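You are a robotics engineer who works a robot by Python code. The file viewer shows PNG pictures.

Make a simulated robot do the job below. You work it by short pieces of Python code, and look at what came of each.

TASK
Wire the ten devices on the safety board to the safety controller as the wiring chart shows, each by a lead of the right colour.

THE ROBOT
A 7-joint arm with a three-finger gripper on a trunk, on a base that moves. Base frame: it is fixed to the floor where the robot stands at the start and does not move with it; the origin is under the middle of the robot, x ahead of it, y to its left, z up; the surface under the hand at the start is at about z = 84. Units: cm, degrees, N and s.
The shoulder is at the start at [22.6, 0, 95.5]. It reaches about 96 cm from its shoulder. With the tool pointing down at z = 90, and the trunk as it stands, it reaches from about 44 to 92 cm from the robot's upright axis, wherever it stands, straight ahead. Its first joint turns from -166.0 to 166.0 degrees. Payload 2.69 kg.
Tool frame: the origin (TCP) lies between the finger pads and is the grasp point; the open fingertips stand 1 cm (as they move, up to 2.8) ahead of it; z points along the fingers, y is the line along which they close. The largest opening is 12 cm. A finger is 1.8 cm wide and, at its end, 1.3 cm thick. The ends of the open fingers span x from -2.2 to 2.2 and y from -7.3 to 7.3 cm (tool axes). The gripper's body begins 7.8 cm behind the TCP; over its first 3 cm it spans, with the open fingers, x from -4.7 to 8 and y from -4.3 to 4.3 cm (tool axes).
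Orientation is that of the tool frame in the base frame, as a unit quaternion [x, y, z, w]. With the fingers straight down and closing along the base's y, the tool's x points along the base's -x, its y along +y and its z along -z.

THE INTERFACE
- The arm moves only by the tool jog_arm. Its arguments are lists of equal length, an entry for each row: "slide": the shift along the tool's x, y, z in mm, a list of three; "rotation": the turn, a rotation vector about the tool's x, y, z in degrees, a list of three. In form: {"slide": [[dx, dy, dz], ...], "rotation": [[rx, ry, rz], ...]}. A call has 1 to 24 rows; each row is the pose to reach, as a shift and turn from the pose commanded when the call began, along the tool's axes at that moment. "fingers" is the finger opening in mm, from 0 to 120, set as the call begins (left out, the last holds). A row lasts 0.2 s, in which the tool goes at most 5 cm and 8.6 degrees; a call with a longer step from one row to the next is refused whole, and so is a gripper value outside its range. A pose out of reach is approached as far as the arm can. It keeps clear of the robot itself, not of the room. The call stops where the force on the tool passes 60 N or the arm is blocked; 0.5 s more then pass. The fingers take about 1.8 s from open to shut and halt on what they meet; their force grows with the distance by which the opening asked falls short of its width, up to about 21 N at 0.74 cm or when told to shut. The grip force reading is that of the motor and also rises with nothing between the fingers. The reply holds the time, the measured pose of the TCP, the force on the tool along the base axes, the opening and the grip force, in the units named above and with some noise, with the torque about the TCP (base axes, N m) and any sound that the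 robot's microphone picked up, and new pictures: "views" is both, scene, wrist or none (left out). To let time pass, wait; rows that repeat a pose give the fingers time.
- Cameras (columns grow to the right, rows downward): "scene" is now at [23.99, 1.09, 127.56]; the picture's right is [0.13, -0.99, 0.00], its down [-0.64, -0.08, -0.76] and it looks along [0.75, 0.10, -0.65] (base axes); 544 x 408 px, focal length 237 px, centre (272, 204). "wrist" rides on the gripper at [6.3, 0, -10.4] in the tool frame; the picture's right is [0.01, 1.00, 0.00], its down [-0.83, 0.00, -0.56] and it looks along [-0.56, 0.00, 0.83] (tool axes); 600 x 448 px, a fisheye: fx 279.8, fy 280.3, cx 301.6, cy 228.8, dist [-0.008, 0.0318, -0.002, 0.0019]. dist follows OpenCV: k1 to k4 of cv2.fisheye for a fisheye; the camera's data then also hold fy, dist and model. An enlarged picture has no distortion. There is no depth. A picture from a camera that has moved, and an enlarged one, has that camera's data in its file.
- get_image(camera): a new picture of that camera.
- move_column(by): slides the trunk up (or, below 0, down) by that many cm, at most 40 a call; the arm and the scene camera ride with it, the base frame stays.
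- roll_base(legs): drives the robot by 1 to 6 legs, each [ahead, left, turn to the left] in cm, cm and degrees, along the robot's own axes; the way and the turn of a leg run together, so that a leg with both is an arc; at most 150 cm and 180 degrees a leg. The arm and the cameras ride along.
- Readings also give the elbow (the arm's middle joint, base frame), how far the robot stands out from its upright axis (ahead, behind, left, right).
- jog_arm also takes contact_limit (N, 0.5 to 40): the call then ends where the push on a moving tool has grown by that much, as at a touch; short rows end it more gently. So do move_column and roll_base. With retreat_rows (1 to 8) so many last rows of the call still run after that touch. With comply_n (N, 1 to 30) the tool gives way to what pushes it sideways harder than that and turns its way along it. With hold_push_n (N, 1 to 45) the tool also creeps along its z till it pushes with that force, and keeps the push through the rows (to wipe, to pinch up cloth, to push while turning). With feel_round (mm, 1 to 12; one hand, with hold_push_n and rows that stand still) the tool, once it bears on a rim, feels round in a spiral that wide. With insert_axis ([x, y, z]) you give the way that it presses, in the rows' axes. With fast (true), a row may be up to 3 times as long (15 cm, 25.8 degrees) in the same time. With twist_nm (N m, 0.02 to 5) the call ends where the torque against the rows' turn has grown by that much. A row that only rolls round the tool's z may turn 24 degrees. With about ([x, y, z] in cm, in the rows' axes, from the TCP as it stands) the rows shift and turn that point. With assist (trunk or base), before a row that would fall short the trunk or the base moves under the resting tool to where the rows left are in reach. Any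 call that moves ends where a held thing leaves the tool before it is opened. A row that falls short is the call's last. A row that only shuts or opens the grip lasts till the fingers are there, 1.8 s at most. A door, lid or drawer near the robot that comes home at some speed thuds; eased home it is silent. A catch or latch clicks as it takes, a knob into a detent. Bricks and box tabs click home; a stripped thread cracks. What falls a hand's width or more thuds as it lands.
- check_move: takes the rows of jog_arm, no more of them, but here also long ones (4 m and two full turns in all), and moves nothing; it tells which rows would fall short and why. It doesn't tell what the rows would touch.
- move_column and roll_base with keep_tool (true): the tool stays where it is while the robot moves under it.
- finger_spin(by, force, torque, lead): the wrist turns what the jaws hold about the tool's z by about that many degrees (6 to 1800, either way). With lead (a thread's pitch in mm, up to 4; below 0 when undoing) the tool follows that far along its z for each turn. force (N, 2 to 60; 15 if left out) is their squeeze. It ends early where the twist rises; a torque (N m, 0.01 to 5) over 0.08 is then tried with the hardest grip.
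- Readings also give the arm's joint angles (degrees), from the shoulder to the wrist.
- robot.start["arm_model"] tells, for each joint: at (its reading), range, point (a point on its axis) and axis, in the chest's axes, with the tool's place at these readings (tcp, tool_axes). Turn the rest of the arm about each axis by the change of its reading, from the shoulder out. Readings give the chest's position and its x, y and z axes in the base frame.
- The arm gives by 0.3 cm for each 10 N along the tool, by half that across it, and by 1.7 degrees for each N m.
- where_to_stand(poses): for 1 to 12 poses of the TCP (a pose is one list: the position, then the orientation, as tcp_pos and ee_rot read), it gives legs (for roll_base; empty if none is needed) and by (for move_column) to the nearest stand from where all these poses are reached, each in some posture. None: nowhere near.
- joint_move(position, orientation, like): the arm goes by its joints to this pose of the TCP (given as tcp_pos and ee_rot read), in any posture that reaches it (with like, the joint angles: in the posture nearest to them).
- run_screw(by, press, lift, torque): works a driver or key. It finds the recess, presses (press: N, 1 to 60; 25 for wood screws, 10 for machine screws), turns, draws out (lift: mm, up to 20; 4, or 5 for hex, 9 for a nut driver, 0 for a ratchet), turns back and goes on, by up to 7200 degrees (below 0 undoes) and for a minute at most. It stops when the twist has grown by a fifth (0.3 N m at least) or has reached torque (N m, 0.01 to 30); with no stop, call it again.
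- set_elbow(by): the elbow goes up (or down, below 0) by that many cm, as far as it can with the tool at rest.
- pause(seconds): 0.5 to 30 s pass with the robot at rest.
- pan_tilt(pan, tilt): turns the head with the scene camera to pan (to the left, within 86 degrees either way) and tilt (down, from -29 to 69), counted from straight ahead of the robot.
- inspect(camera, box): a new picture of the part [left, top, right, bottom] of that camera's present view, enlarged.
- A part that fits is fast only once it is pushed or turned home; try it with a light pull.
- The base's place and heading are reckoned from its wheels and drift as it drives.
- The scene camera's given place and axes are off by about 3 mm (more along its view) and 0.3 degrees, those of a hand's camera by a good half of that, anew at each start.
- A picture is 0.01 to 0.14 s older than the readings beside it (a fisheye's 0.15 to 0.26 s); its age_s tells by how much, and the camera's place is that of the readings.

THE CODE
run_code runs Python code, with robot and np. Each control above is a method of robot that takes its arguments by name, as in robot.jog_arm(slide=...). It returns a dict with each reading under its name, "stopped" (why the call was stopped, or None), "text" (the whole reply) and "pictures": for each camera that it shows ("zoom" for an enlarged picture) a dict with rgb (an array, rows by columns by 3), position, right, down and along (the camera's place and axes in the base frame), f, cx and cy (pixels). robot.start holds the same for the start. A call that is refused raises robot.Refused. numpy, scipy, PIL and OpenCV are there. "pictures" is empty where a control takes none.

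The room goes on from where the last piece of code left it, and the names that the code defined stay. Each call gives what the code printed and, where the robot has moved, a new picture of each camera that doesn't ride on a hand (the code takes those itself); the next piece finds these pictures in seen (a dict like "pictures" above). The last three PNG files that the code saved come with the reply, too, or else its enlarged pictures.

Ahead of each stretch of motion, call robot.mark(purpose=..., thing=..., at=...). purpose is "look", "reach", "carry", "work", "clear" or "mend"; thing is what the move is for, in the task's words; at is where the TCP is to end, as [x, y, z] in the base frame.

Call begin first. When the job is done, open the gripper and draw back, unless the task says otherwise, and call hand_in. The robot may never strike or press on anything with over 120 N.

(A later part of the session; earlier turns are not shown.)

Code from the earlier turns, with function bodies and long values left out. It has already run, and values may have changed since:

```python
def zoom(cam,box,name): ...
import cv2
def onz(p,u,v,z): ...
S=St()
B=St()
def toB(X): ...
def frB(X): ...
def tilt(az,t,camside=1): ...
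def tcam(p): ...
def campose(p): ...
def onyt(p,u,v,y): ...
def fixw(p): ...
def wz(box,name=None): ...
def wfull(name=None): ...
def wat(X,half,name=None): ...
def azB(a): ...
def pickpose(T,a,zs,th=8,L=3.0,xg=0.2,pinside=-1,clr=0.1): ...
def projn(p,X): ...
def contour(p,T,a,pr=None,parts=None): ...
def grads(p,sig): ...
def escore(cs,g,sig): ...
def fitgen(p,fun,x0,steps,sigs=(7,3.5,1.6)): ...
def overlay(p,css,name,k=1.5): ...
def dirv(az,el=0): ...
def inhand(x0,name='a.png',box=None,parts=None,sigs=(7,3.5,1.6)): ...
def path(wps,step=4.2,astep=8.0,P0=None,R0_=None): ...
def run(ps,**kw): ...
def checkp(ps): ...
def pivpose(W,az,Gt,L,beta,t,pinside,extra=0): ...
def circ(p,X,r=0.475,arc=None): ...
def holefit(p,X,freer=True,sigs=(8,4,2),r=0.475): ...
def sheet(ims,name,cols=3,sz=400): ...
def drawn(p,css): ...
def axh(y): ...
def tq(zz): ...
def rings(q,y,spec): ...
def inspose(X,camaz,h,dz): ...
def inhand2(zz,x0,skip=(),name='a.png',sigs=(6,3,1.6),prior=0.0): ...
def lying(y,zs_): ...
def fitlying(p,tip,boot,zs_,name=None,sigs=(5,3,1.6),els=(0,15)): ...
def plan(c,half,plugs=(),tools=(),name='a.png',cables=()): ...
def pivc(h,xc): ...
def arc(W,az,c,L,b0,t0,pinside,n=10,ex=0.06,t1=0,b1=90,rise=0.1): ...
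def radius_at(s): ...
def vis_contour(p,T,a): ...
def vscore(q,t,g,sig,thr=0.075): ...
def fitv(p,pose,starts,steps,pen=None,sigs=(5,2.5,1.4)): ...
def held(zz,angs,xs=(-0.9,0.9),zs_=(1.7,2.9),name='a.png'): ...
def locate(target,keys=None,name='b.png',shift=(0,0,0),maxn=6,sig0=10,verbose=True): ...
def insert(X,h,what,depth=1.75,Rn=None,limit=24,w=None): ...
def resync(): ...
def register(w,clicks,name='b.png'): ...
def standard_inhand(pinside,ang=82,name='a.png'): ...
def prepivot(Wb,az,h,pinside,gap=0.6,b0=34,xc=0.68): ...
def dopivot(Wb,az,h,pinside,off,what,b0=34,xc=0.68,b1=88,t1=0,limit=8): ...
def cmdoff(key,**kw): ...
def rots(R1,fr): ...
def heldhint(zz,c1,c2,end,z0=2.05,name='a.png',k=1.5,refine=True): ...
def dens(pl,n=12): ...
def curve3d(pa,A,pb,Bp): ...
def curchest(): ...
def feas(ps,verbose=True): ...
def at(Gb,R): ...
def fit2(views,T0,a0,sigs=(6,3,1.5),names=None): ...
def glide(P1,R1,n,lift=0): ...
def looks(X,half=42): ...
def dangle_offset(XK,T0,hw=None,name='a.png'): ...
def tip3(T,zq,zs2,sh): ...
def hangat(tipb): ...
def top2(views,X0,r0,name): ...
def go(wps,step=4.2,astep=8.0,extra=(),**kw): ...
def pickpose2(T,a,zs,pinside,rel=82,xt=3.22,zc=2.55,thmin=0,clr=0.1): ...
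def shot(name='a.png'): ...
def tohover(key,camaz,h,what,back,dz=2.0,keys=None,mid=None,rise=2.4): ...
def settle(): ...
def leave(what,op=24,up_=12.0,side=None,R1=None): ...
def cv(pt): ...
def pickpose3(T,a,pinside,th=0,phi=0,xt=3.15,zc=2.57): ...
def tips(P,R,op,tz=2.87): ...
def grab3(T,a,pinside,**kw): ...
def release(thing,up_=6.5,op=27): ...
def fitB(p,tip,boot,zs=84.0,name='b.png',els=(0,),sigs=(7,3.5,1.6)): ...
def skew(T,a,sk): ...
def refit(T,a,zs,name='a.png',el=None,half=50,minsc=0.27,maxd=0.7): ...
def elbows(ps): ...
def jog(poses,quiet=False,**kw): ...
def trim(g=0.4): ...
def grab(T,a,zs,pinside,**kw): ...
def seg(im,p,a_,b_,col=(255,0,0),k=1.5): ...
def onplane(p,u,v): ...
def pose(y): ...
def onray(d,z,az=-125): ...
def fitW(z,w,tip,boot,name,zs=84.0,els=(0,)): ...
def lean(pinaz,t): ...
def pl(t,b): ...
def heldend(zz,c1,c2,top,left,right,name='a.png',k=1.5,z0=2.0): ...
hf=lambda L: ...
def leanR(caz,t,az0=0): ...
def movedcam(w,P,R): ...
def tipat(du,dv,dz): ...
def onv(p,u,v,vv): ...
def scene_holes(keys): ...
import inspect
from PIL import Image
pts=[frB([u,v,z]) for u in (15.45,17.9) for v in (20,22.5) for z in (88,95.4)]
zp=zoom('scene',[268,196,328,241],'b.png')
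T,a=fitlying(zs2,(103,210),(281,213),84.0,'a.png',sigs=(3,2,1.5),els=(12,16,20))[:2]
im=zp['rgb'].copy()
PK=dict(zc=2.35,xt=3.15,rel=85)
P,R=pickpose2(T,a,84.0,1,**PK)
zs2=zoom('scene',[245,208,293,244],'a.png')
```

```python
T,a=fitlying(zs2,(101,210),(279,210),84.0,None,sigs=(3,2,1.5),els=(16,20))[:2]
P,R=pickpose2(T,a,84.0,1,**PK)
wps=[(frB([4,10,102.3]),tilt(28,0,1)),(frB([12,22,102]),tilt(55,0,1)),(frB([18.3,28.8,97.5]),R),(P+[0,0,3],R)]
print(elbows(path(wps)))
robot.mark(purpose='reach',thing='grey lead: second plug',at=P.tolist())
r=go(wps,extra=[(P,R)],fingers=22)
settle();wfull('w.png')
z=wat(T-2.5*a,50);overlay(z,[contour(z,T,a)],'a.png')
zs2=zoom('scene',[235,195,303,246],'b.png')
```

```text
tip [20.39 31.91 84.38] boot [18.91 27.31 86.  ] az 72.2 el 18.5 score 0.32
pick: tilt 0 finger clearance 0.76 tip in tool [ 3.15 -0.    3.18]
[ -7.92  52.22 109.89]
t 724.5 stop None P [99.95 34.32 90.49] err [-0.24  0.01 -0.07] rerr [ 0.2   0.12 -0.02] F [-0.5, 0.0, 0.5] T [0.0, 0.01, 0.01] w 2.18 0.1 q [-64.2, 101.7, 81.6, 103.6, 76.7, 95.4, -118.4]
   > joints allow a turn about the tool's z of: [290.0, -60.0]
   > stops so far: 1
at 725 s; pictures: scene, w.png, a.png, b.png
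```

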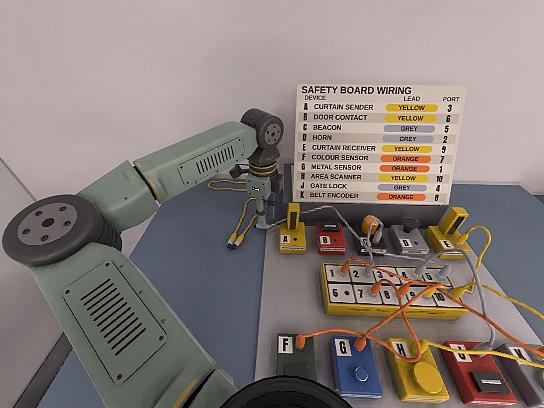

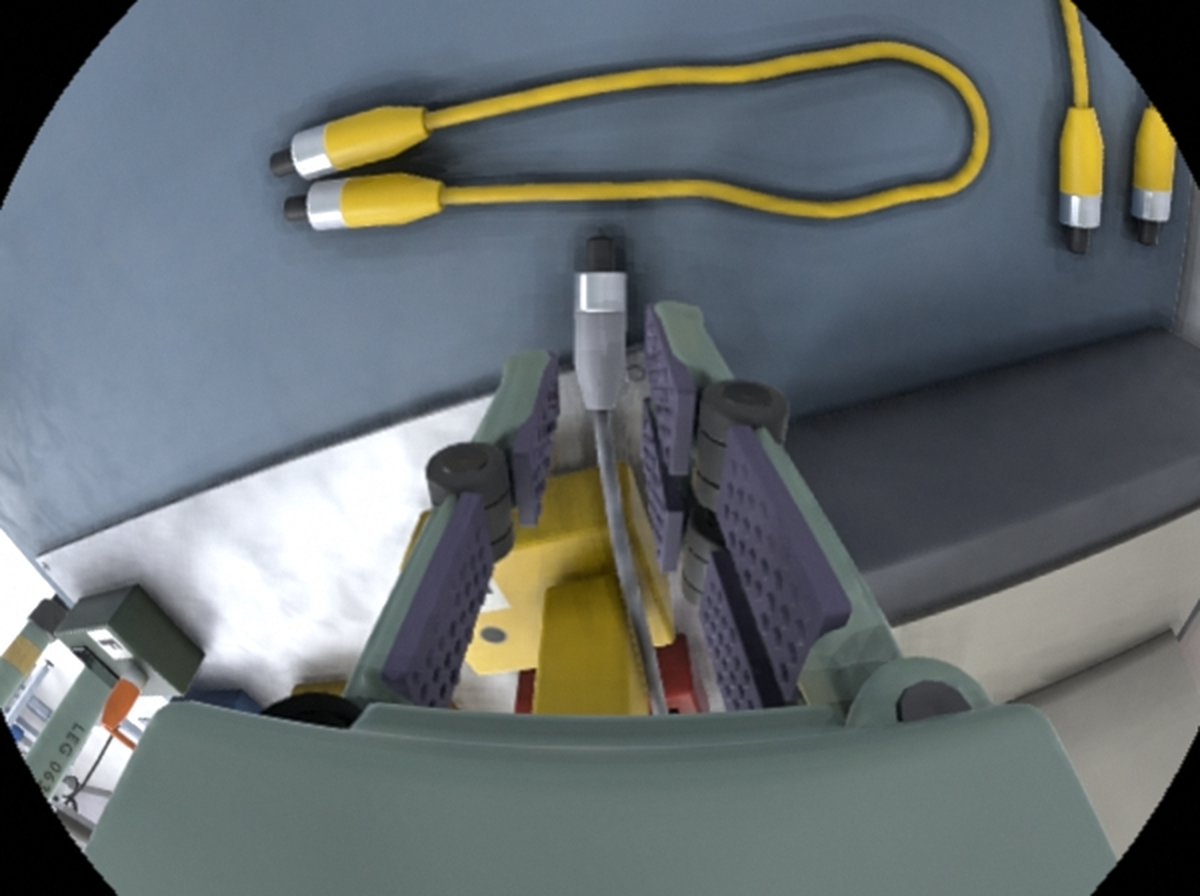

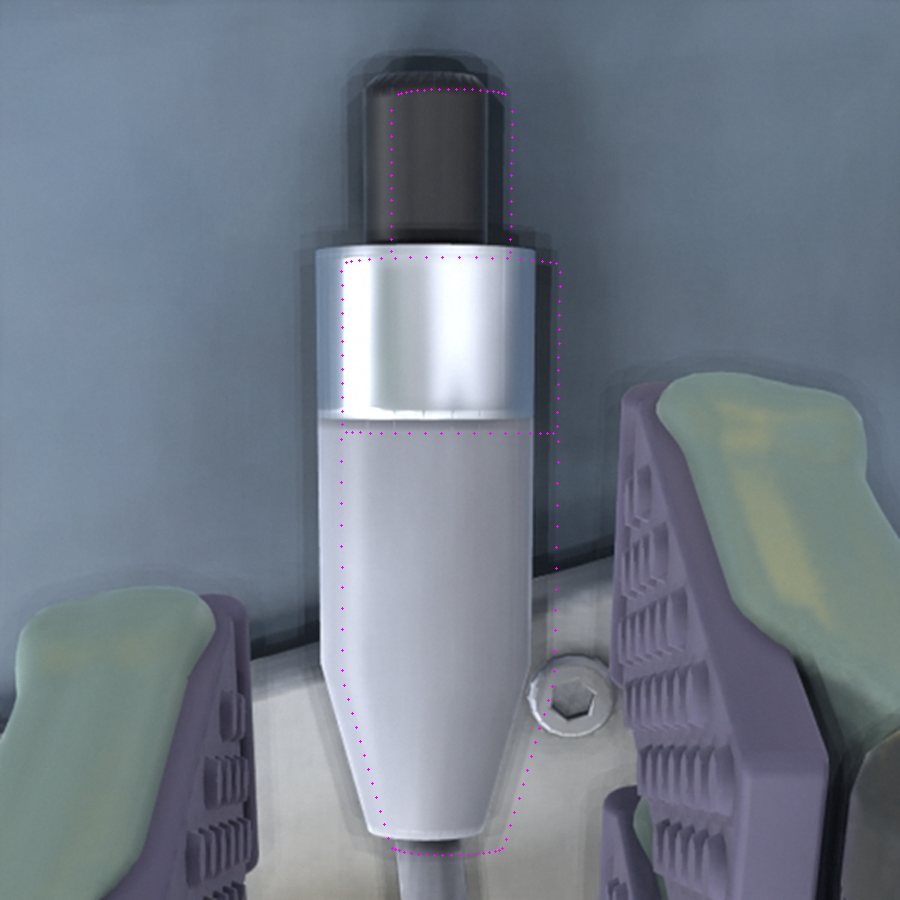

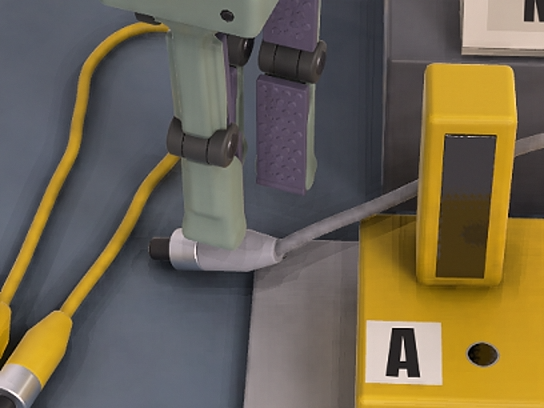

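```python
T,a=refit(T,a,84.0,el=18.5)
h=grab(T,a,84.0,1,**PK);print(h)
settle();zz=shot('b.png');wfull('w.png')
```

```text
refit tip [20.26 32.06 84.38] az 72.3 el 18.5 score 0.281 moved [-0.13  0.15  0.  ]
pick: tilt 0 finger clearance 0.76 tip in tool [3.15 0.   3.18]
grip 1.53 5.5 z err -0.01577990125259987
[ 3.15  0.    3.18 71.5   0.  ]
at 728 s; pictures: scene, a.png, b.png, w.png
```

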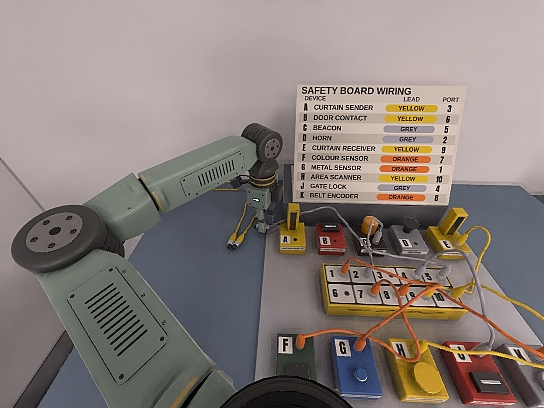

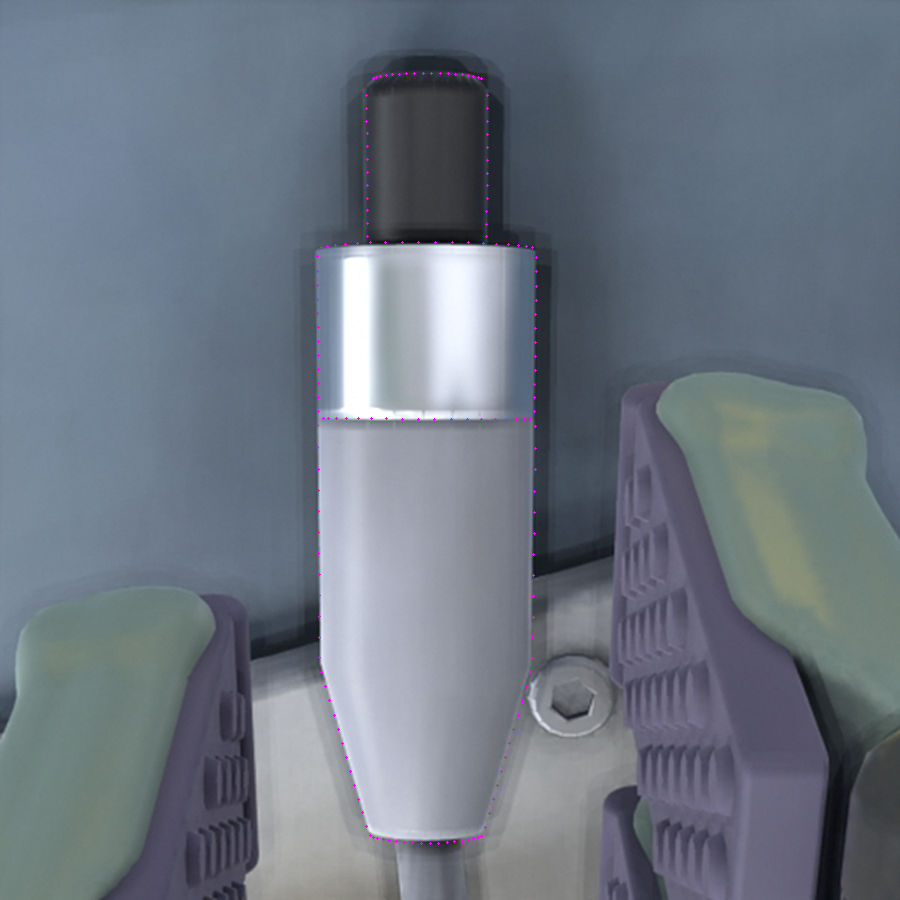

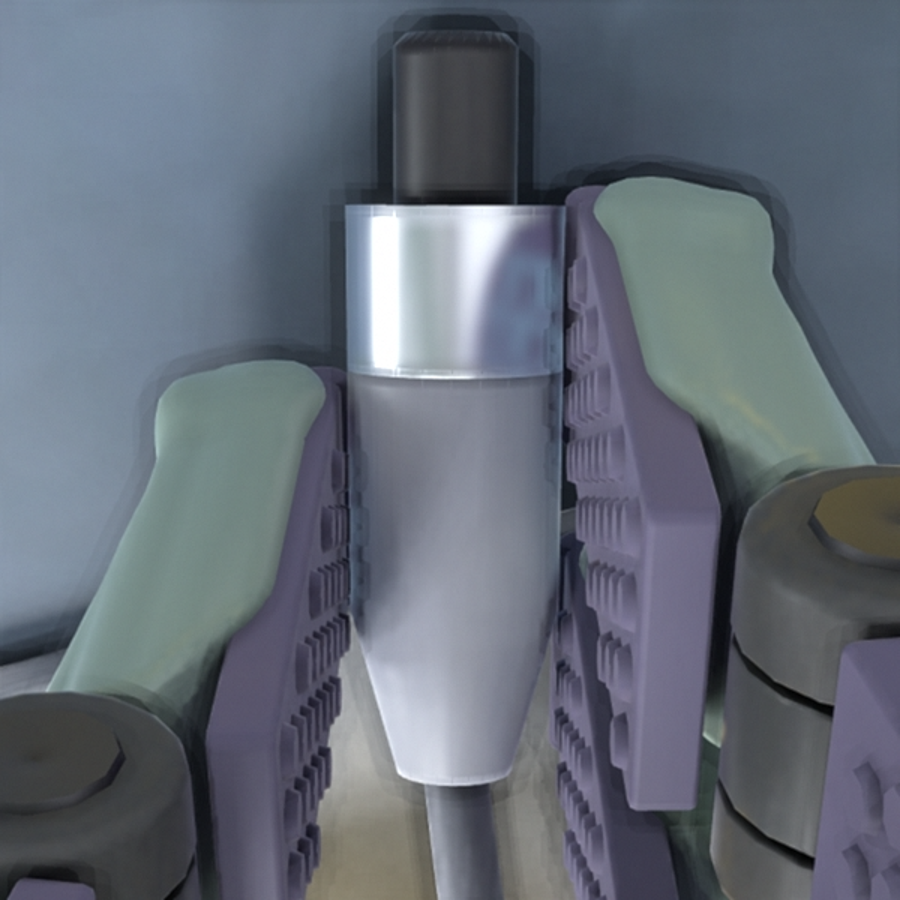

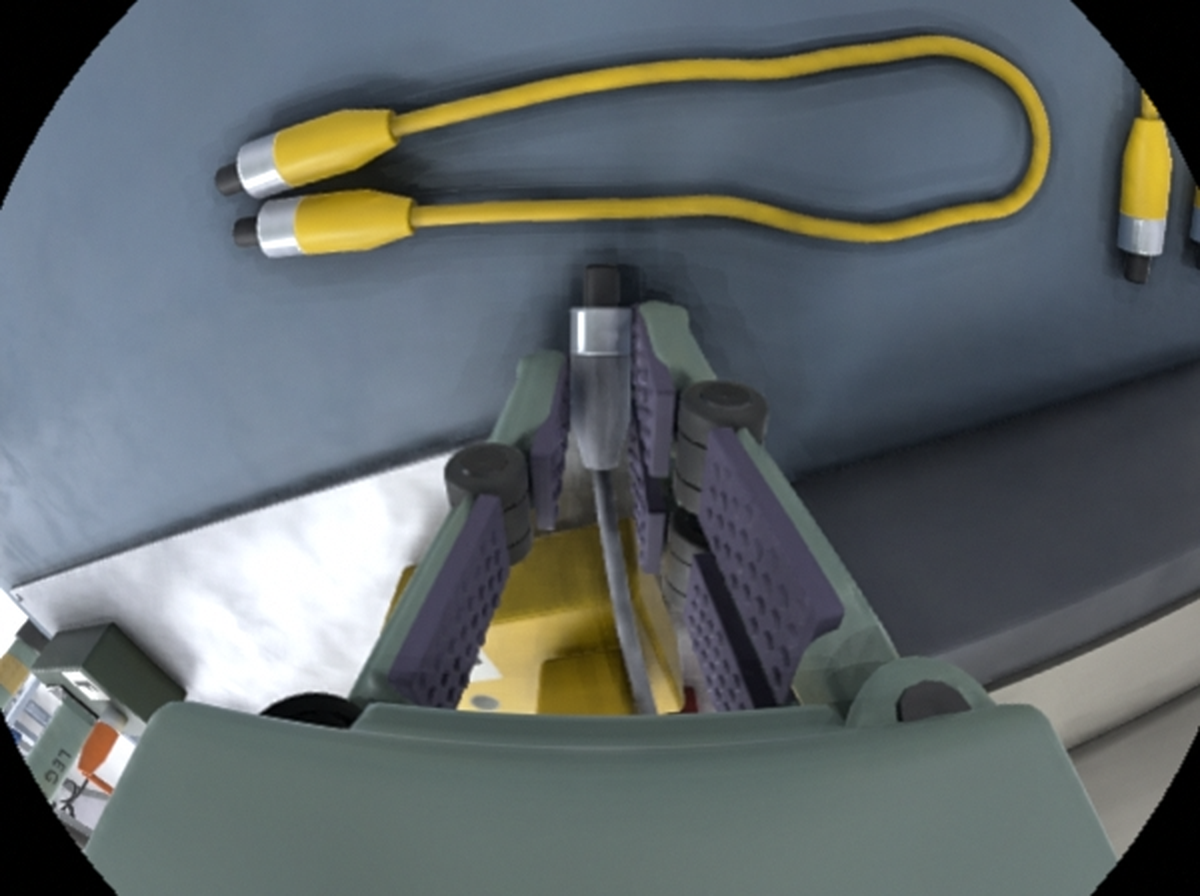

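```python
h,zz=standard_inhand(1,72,name=None)
Wb=[16.8,19.8,94.5];az=90
Pp,Rp=prepivot(Wb,az,h,1);print(toB(Pp))
wps=[(S.P+[0,0,3],S.R),(frB([18.6,28,96.5]),tilt(76,3,1)),(frB([17.6,23,100.8]),tilt(84,9,1)),(Pp+[0,0,3.0]+B.R@np.array([0,0.3,0]),Rp),(Pp+[0,0,1.0],Rp)]
ps=path(wps)
for P_,R_ in ps: print(toB(P_),toB(P_+R_@h[:3]))
print(checkp(ps+[(Pp,Rp)]))
```

```text
held: tip [3.09 0.01 3.29] angle [71.49  0.17] G3 [0.24 0.   2.34] score 0.833
[16.8  16.88 98.17]
[19.44 29.08 89.63] [20.39 32.02 86.34]
[19.16 28.77 93.63] [19.99 31.65 90.26]
[18.42 27.55 97.39] [19.06 30.33 93.89]
[ 17.87  24.7  100.15] [18.27 27.31 96.49]
[ 17.27  20.85 100.99] [17.45 23.23 97.16]
[ 16.8   17.15 101.15] [16.81 19.25 97.15]
[16.8  16.88 99.17] [16.81 18.98 95.17]
every row is in reach
at 728 s; pictures: scene, 1648_zoom.png
```

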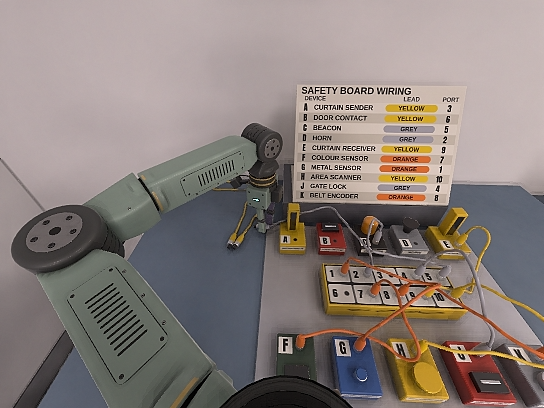

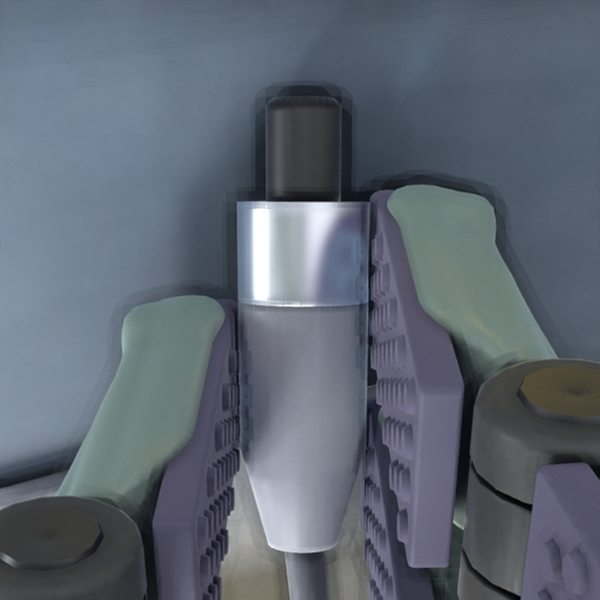

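```python
wps[-1]=(Pp+[0,0,1.6],Rp)
robot.mark(purpose='carry',thing="grey lead: second plug to A's post, to stand it upright",at=Pp.tolist())
r=go(wps)
settle();w=wfull('w.png');h1,zz=standard_inhand(1,72,name=None)
zq=wz([245,70,365,190]);im=zq['rgb'].copy()
pts=[frB([u,v,95.35]) for u in (15.55,18.1) for v in (19.8,22.65)]
for p_ in projn(zq,np.array(pts)): cv2.circle(im,(int(round(p_[0])),int(round(p_[1]))),2,(255,0,255),-1)
Image.fromarray(im).resize((900,900)).save('a.png')
zp=zoom('scene',[262,165,382,255],'b.png')
```

```text
t 729.3 stop None P [95.18 22.9  99.69] err [-0.26 -0.04 -0.08] rerr [0.16 0.08 0.18] F [0.4, -0.1, 0.4] T [0.05, -0.03, 0.03] w 1.53 6.4 q [-58.9, 105.5, 71.8, 103.9, 61.3, 90.5, -146.2]
   > joints allow a turn about the tool's z of: [320.0, -30.0]
   > stops so far: 1
held: tip [ 3.13 -0.    3.19] angle [71.67  0.05] G3 [ 0.28 -0.01  2.25] score 0.879
at 730 s; pictures: scene, w.png, a.png, b.png
```

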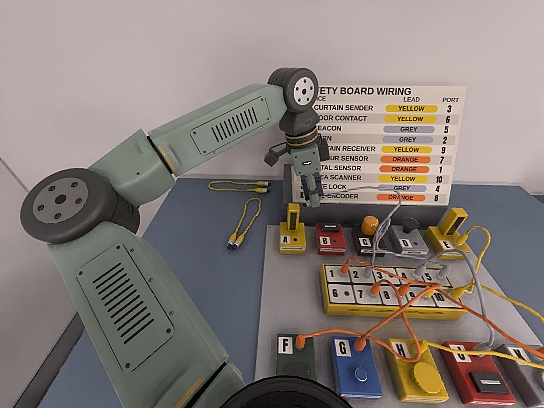

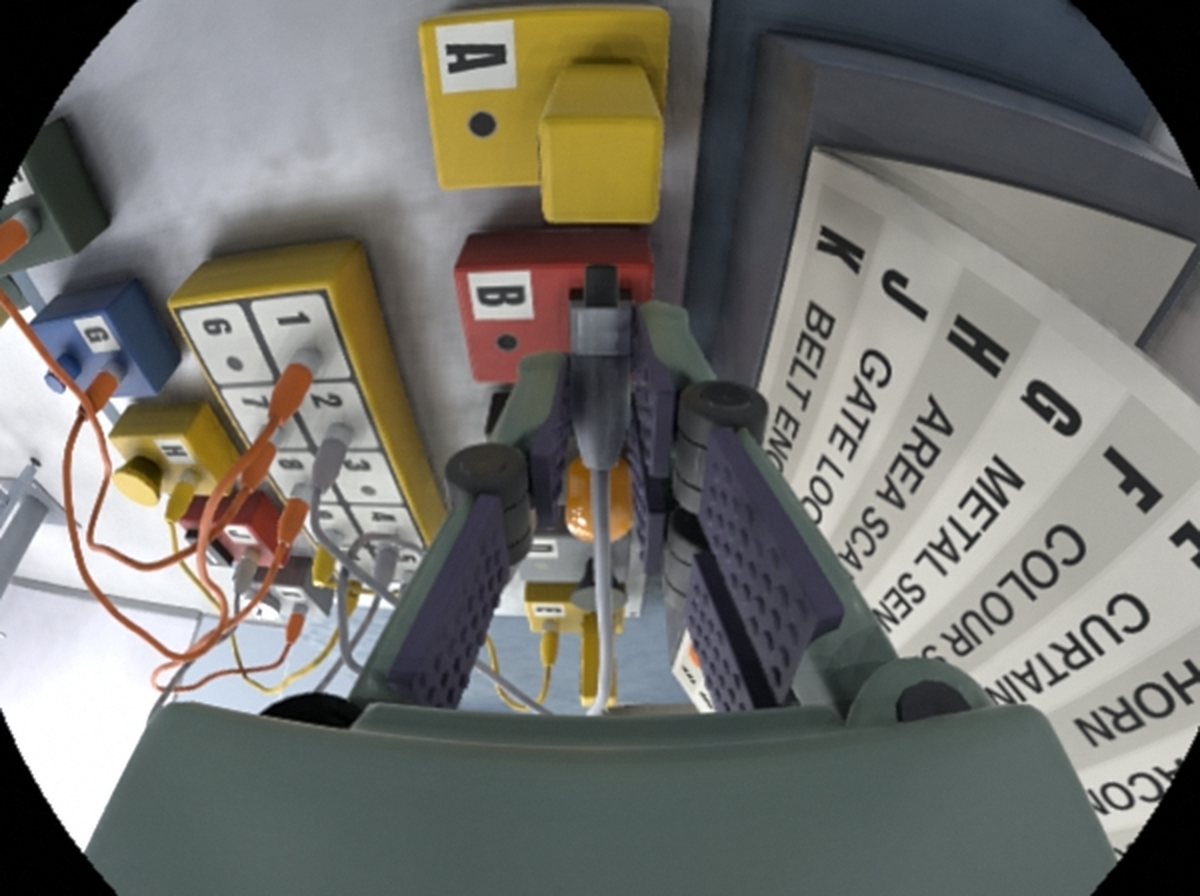

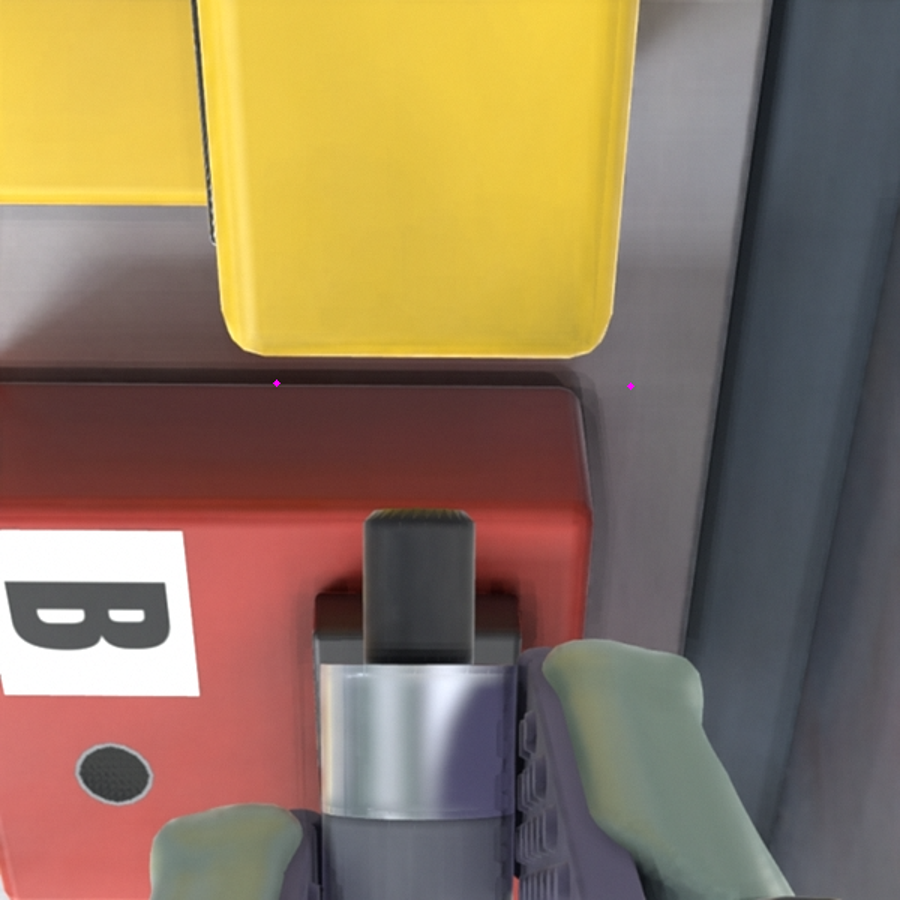

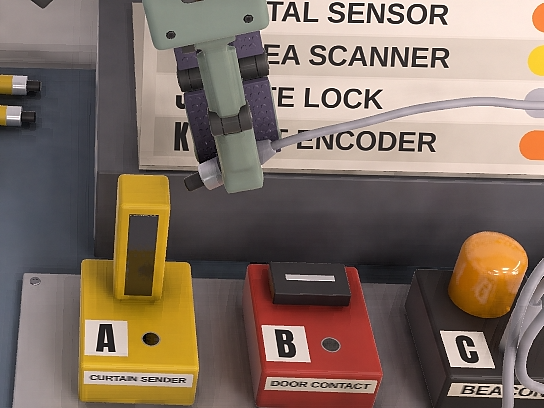

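```python
h=h1
off=cmdoff('A',keys=['A','B','6'],name=None)
w=wfull()
zq2=wz([255,25,345,120]);Image.fromarray(zq2['rgb']).resize((int(zq2['rgb'].shape[1]*1.5),int(zq2['rgb'].shape[0]*1.5))).save('a.png')
for z_ in (95.0,95.2,95.4):
    print(z_,[toB(onz(zq,x/1.5,y/1.5,z_)) for x,y in ((420,357),(218,250),(622,200))])
print(toB(zq['position']),zq2['rgb'].shape)
zp=zoom('scene',[275,190,323,226],'b.png')
```

```text
A [-0.02  0.19  0.  ] 0.46 0.43 True
   B [-0.03  0.26  0.  ] 0.458 0.43 True
   6 [0.1  0.31 0.  ] 0.472 0.38 True
offset of A [-0.03  0.17 -0.07] from ['A', 'B', '6']
commanded offset [0.17 0.18 0.05]
95.0 [array([16.59, 19.83, 95.  ]), array([15.17, 20.58, 95.  ]), array([17.97, 20.93, 95.  ])]
95.2 [array([16.59, 19.93, 95.2 ]), array([15.19, 20.66, 95.2 ]), array([17.95, 21.  , 95.2 ])]
95.4 [array([16.59, 20.02, 95.4 ]), array([15.21, 20.74, 95.4 ]), array([17.93, 21.08, 95.4 ])]
[ 16.61  25.85 107.86] (600, 600, 3)
at 730 s; pictures: a.png, b.png
```

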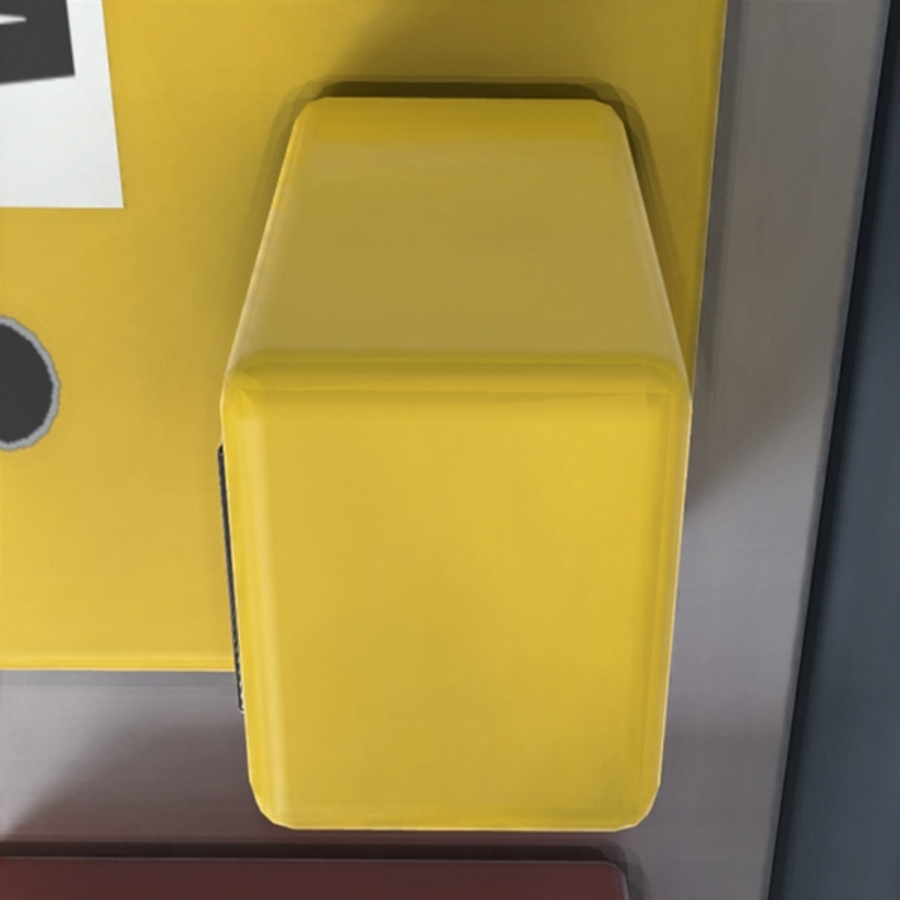

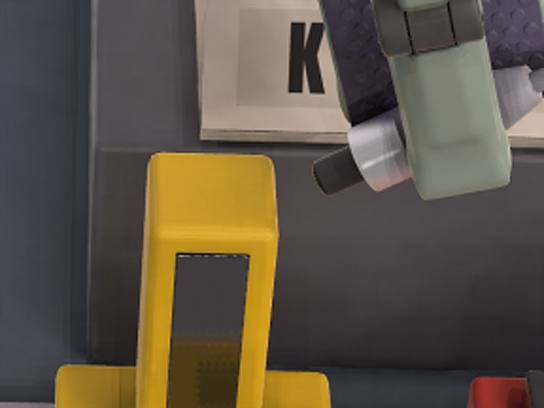

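```python
print([toB(onz(zq2,x/1.5,y/1.5,88.15)) for x,y in ((460,98),(292,130),(627,130))])
for z_ in (95.0,95.2,95.4,95.6):
    print(z_,[toB(onz(zq2,x/1.5,y/1.5,z_)) for x,y in ((460,358),(221,410),(692,410),(455,829))])
print('tip now',toB(w['P']+w['R']@h[:3]))
# scene: front top edge and rear top edge
for u_,px in ((15.25,(212,236)),(18.0,(212,154))):
    o=np.array(zp['position']);d=onz(zp,*px,90)-o;ob=toB(o);db=B.R.T@d;t=(u_-ob[0])/db[0];print(ob+t*db)
print(toB(onz(zp,312,176,95.77)))
```

```text
[array([16.57, 22.7 , 88.15]), array([15.17, 22.49, 88.15]), array([17.96, 22.51, 88.15])]
95.0 [array([16.59, 22.62, 95.  ]), array([15.17, 22.35, 95.  ]), array([17.97, 22.37, 95.  ]), array([16.56, 19.84, 95.  ])]
95.2 [array([16.59, 22.67, 95.2 ]), array([15.19, 22.41, 95.2 ]), array([17.95, 22.42, 95.2 ]), array([16.56, 19.94, 95.2 ])]
95.4 [array([16.59, 22.72, 95.4 ]), array([15.21, 22.46, 95.4 ]), array([17.93, 22.47, 95.4 ]), array([16.56, 20.03, 95.4 ])]
95.6 [array([16.59, 22.77, 95.6 ]), array([15.23, 22.51, 95.6 ]), array([17.91, 22.53, 95.6 ]), array([16.57, 20.13, 95.6 ])]
tip now [16.59 19.04 95.74]
[15.25 21.24 95.59]
[18.   21.16 95.56]
[17.09 19.01 95.77]
at 730 s; pictures: none, as the robot has not moved
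```

```python
Wb=[16.6,19.75,94.55]
r=dopivot(Wb,90,h,1,off,'grey lead: second plug',b1=86)
settle();zz=shot('a.png');wfull('w.png');zp=zoom('scene',[275,190,323,226],'b.png')
```

```text
t 732.9 stop None P [95.59 24.86 99.4 ] err [-0.16  0.09 -0.22] rerr [ 0.16 -0.01 -0.11] F [-0.9, -1.7, -0.4] T [-0.02, 0.04, -0.03] w 1.48 6.3 q [-55.1, 113.2, 76.8, 102.6, 64.4, 97.0, -147.0]
   > joints allow a turn about the tool's z of: [320.0, -30.0]
   > stops so far: 1
at 734 s; pictures: scene, a.png, w.png, b.png
```

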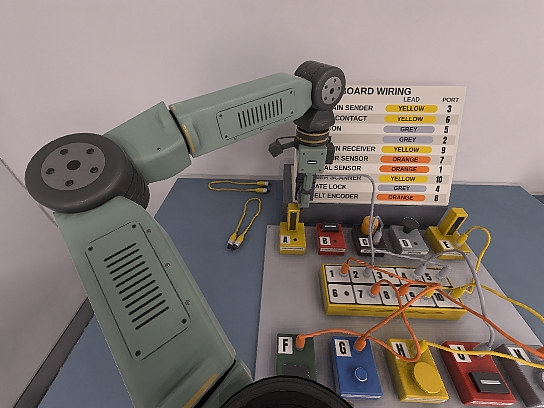

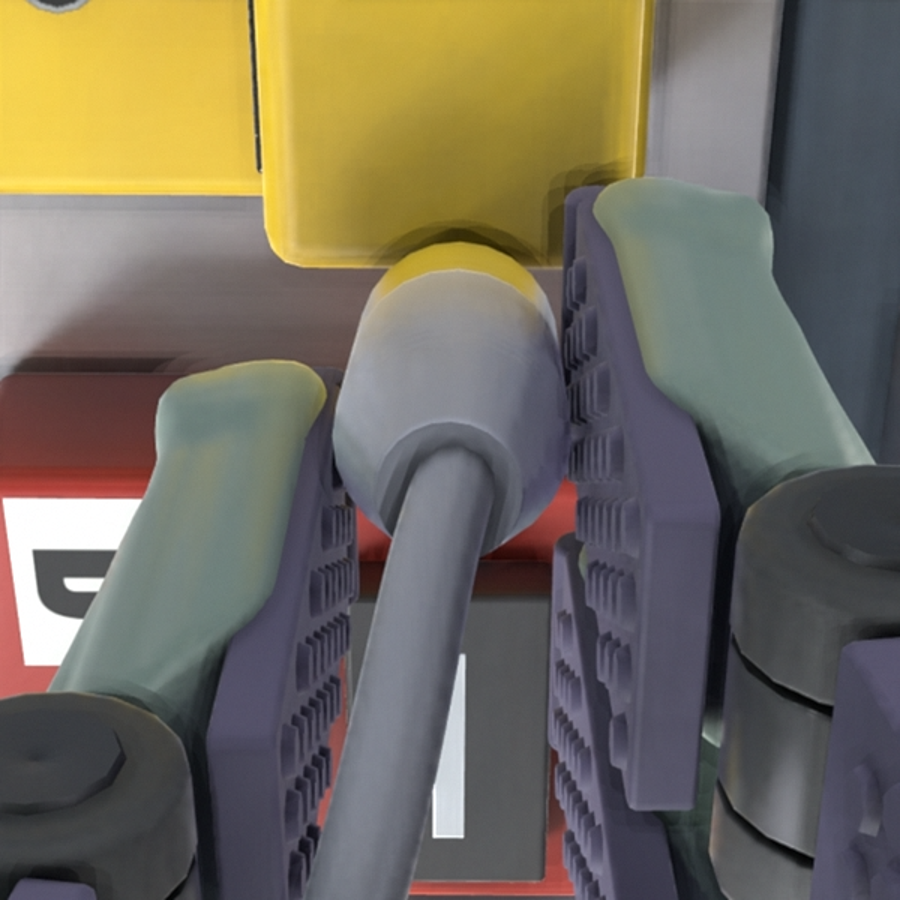

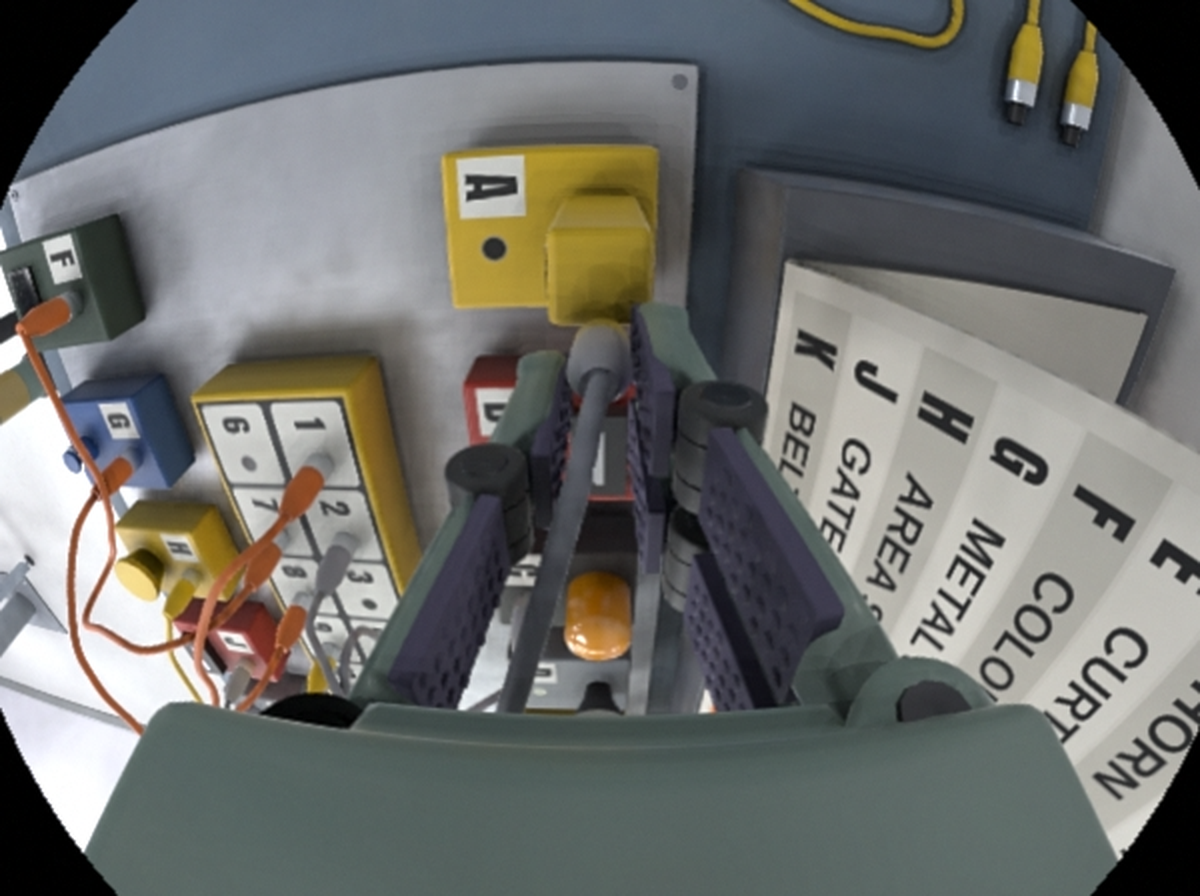

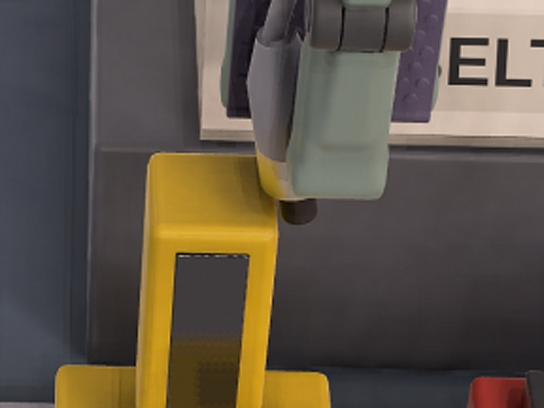

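```python
h=heldhint(zz,242,269,422,z0=1.75)
w=wfull()
q=zp
T_=w['P']+w['R']@h[:3];a_=w['R']@axh(h)
overlay(zp,[contour(zp,T_,a_)],'b.png')
zs=zoom('scene',[320,160,480,290],'s.png')
```

```text
hint fit [  1.1    0.02   1.75 -10.26   0.  ] [ 0.18 -0.23  0.06  0.04]
held: tip [0.52 0.03 4.89] angle [-9.81  0.81] G3 [ 1.03 -0.01  1.93]
at 734 s; pictures: a.png, b.png, s.png
```

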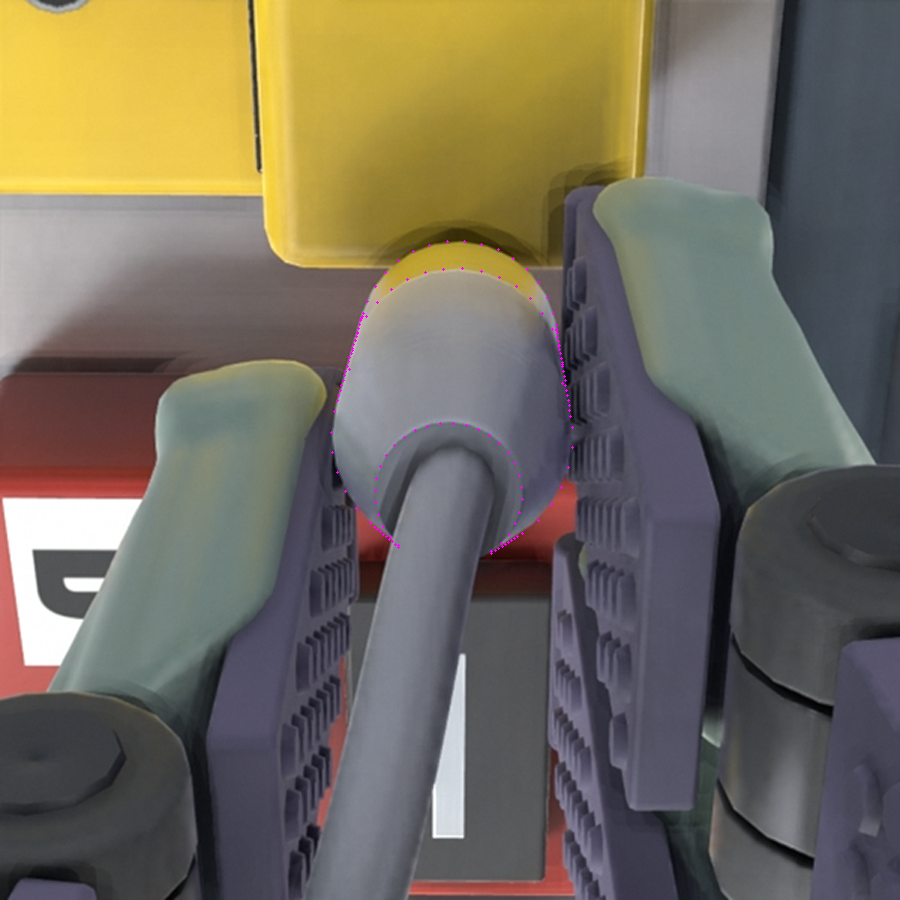

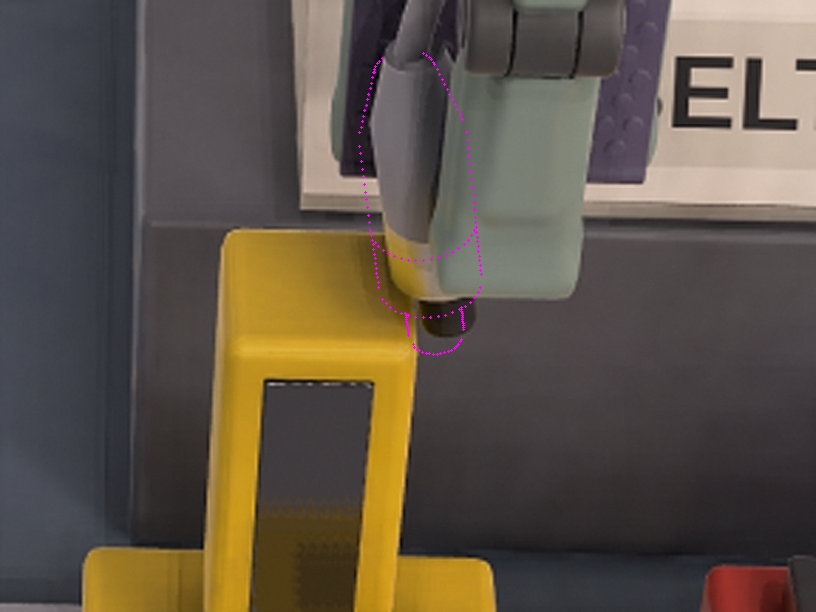

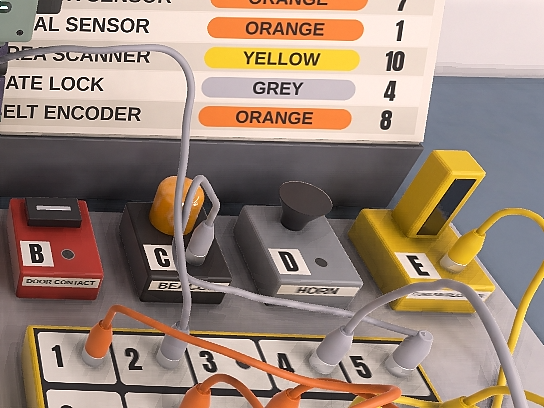

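```python
o=B.R.T@(w['P']-S.P);pc=toB(w['P']);print('TCP seen',pc,'offset',o,'wall x',19.92-pc[1])
def cm(u,v,z): return frB(np.array([u,v,z])-o)
Rv=tilt(90,0,1)
ps=[(cm(17.0,19.92-1.85,pc[2]),Rv),(cm(17.48,19.92-2.05,98.4),Rv),(cm(17.48,19.92-2.05,96.95),Rv)]
ps2=[(cm(17.48,19.92-x,96.95),Rv) for x in (1.8,1.55,1.3,1.1,0.92)]
robot.mark(purpose='work',thing='grey lead: second plug: centre it in the grip',at=ps2[-1][0].tolist())
r=jog(ps,contact_limit=4)
settle();zz=shot('a.png');zp=zoom('scene',[275,190,323,226],'b.png')
```

```text
TCP seen [16.63 18.85 99.58] offset [-0.14  0.12 -0.05] wall x 1.0669015546784273
t 735.4 stop None P [96.28 23.69 96.85] err [-0.13  0.04 -0.15] rerr [-0.23  0.1   0.12] F [-0.4, 0.0, -0.3] T [0.04, -0.01, -0.02] w 1.48 6.2 q [-53.2, 111.1, 79.1, 102.8, 66.8, 95.1, -148.0]
   > joints allow a turn about the tool's z of: [320.0, -30.0]
   > stops so far: 1
at 736 s; pictures: scene, a.png, b.png
```

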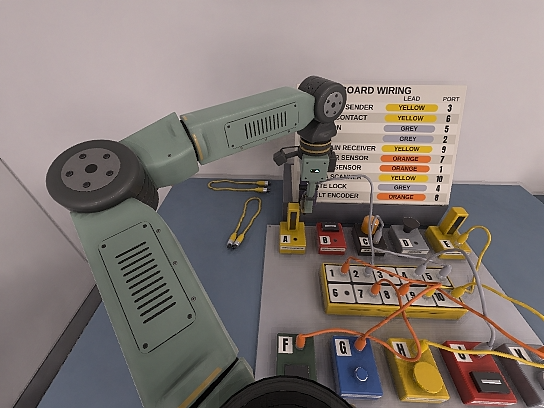

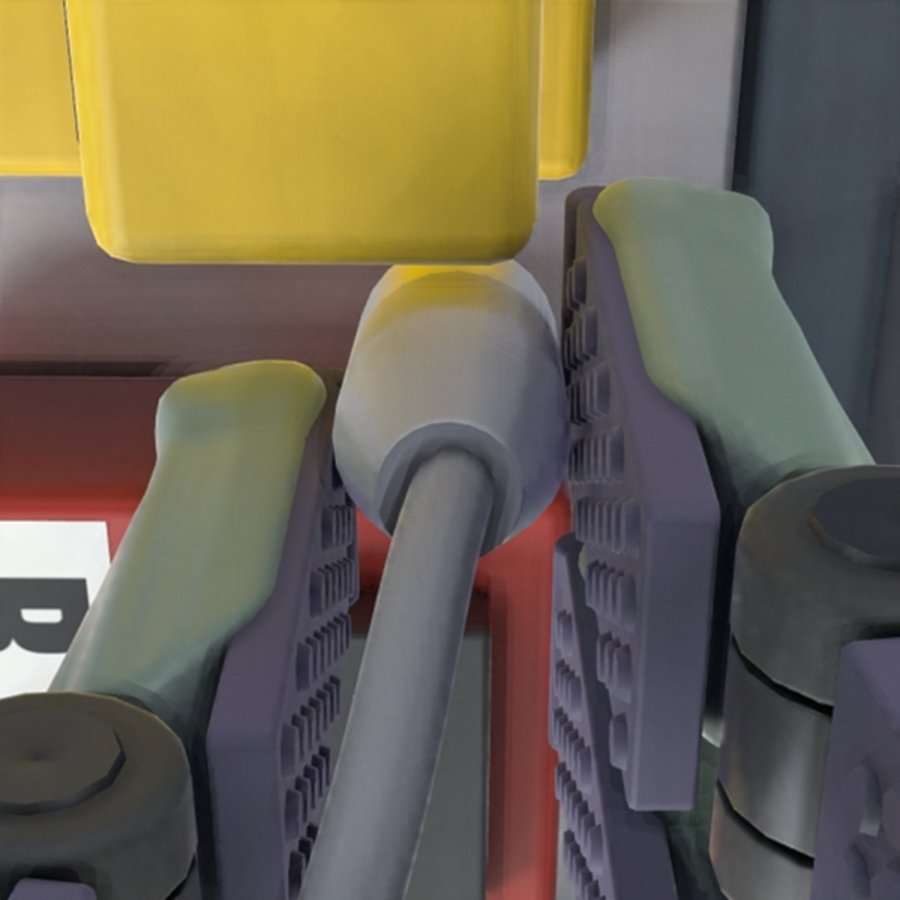

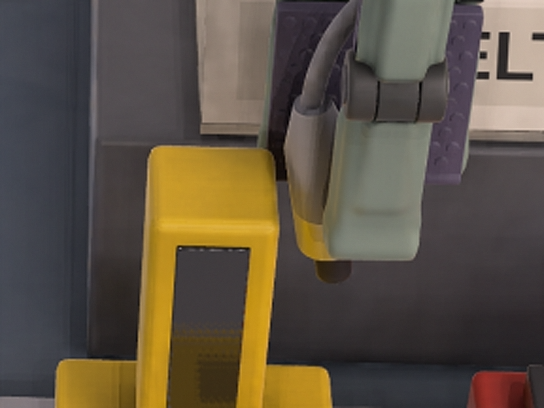

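```python
r=jog(ps2,contact_limit=11)
settle();zz=shot('a.png');zp=zoom('scene',[275,190,323,226],'b.png')
```

```text
t 737.2 stop None P [96.48 24.71 96.82] err [-0.13 -0.05 -0.18] rerr [-0.65  0.06 -0.04] F [-1.2, -5.6, 0.2] T [-0.13, 0.03, -0.03] w 1.48 6.3 q [-54.8, 110.7, 78.7, 103.2, 66.8, 95.0, -146.8]
   > joints allow a turn about the tool's z of: [320.0, -30.0]
   > stops so far: 1
at 738 s; pictures: scene, a.png, b.png
```

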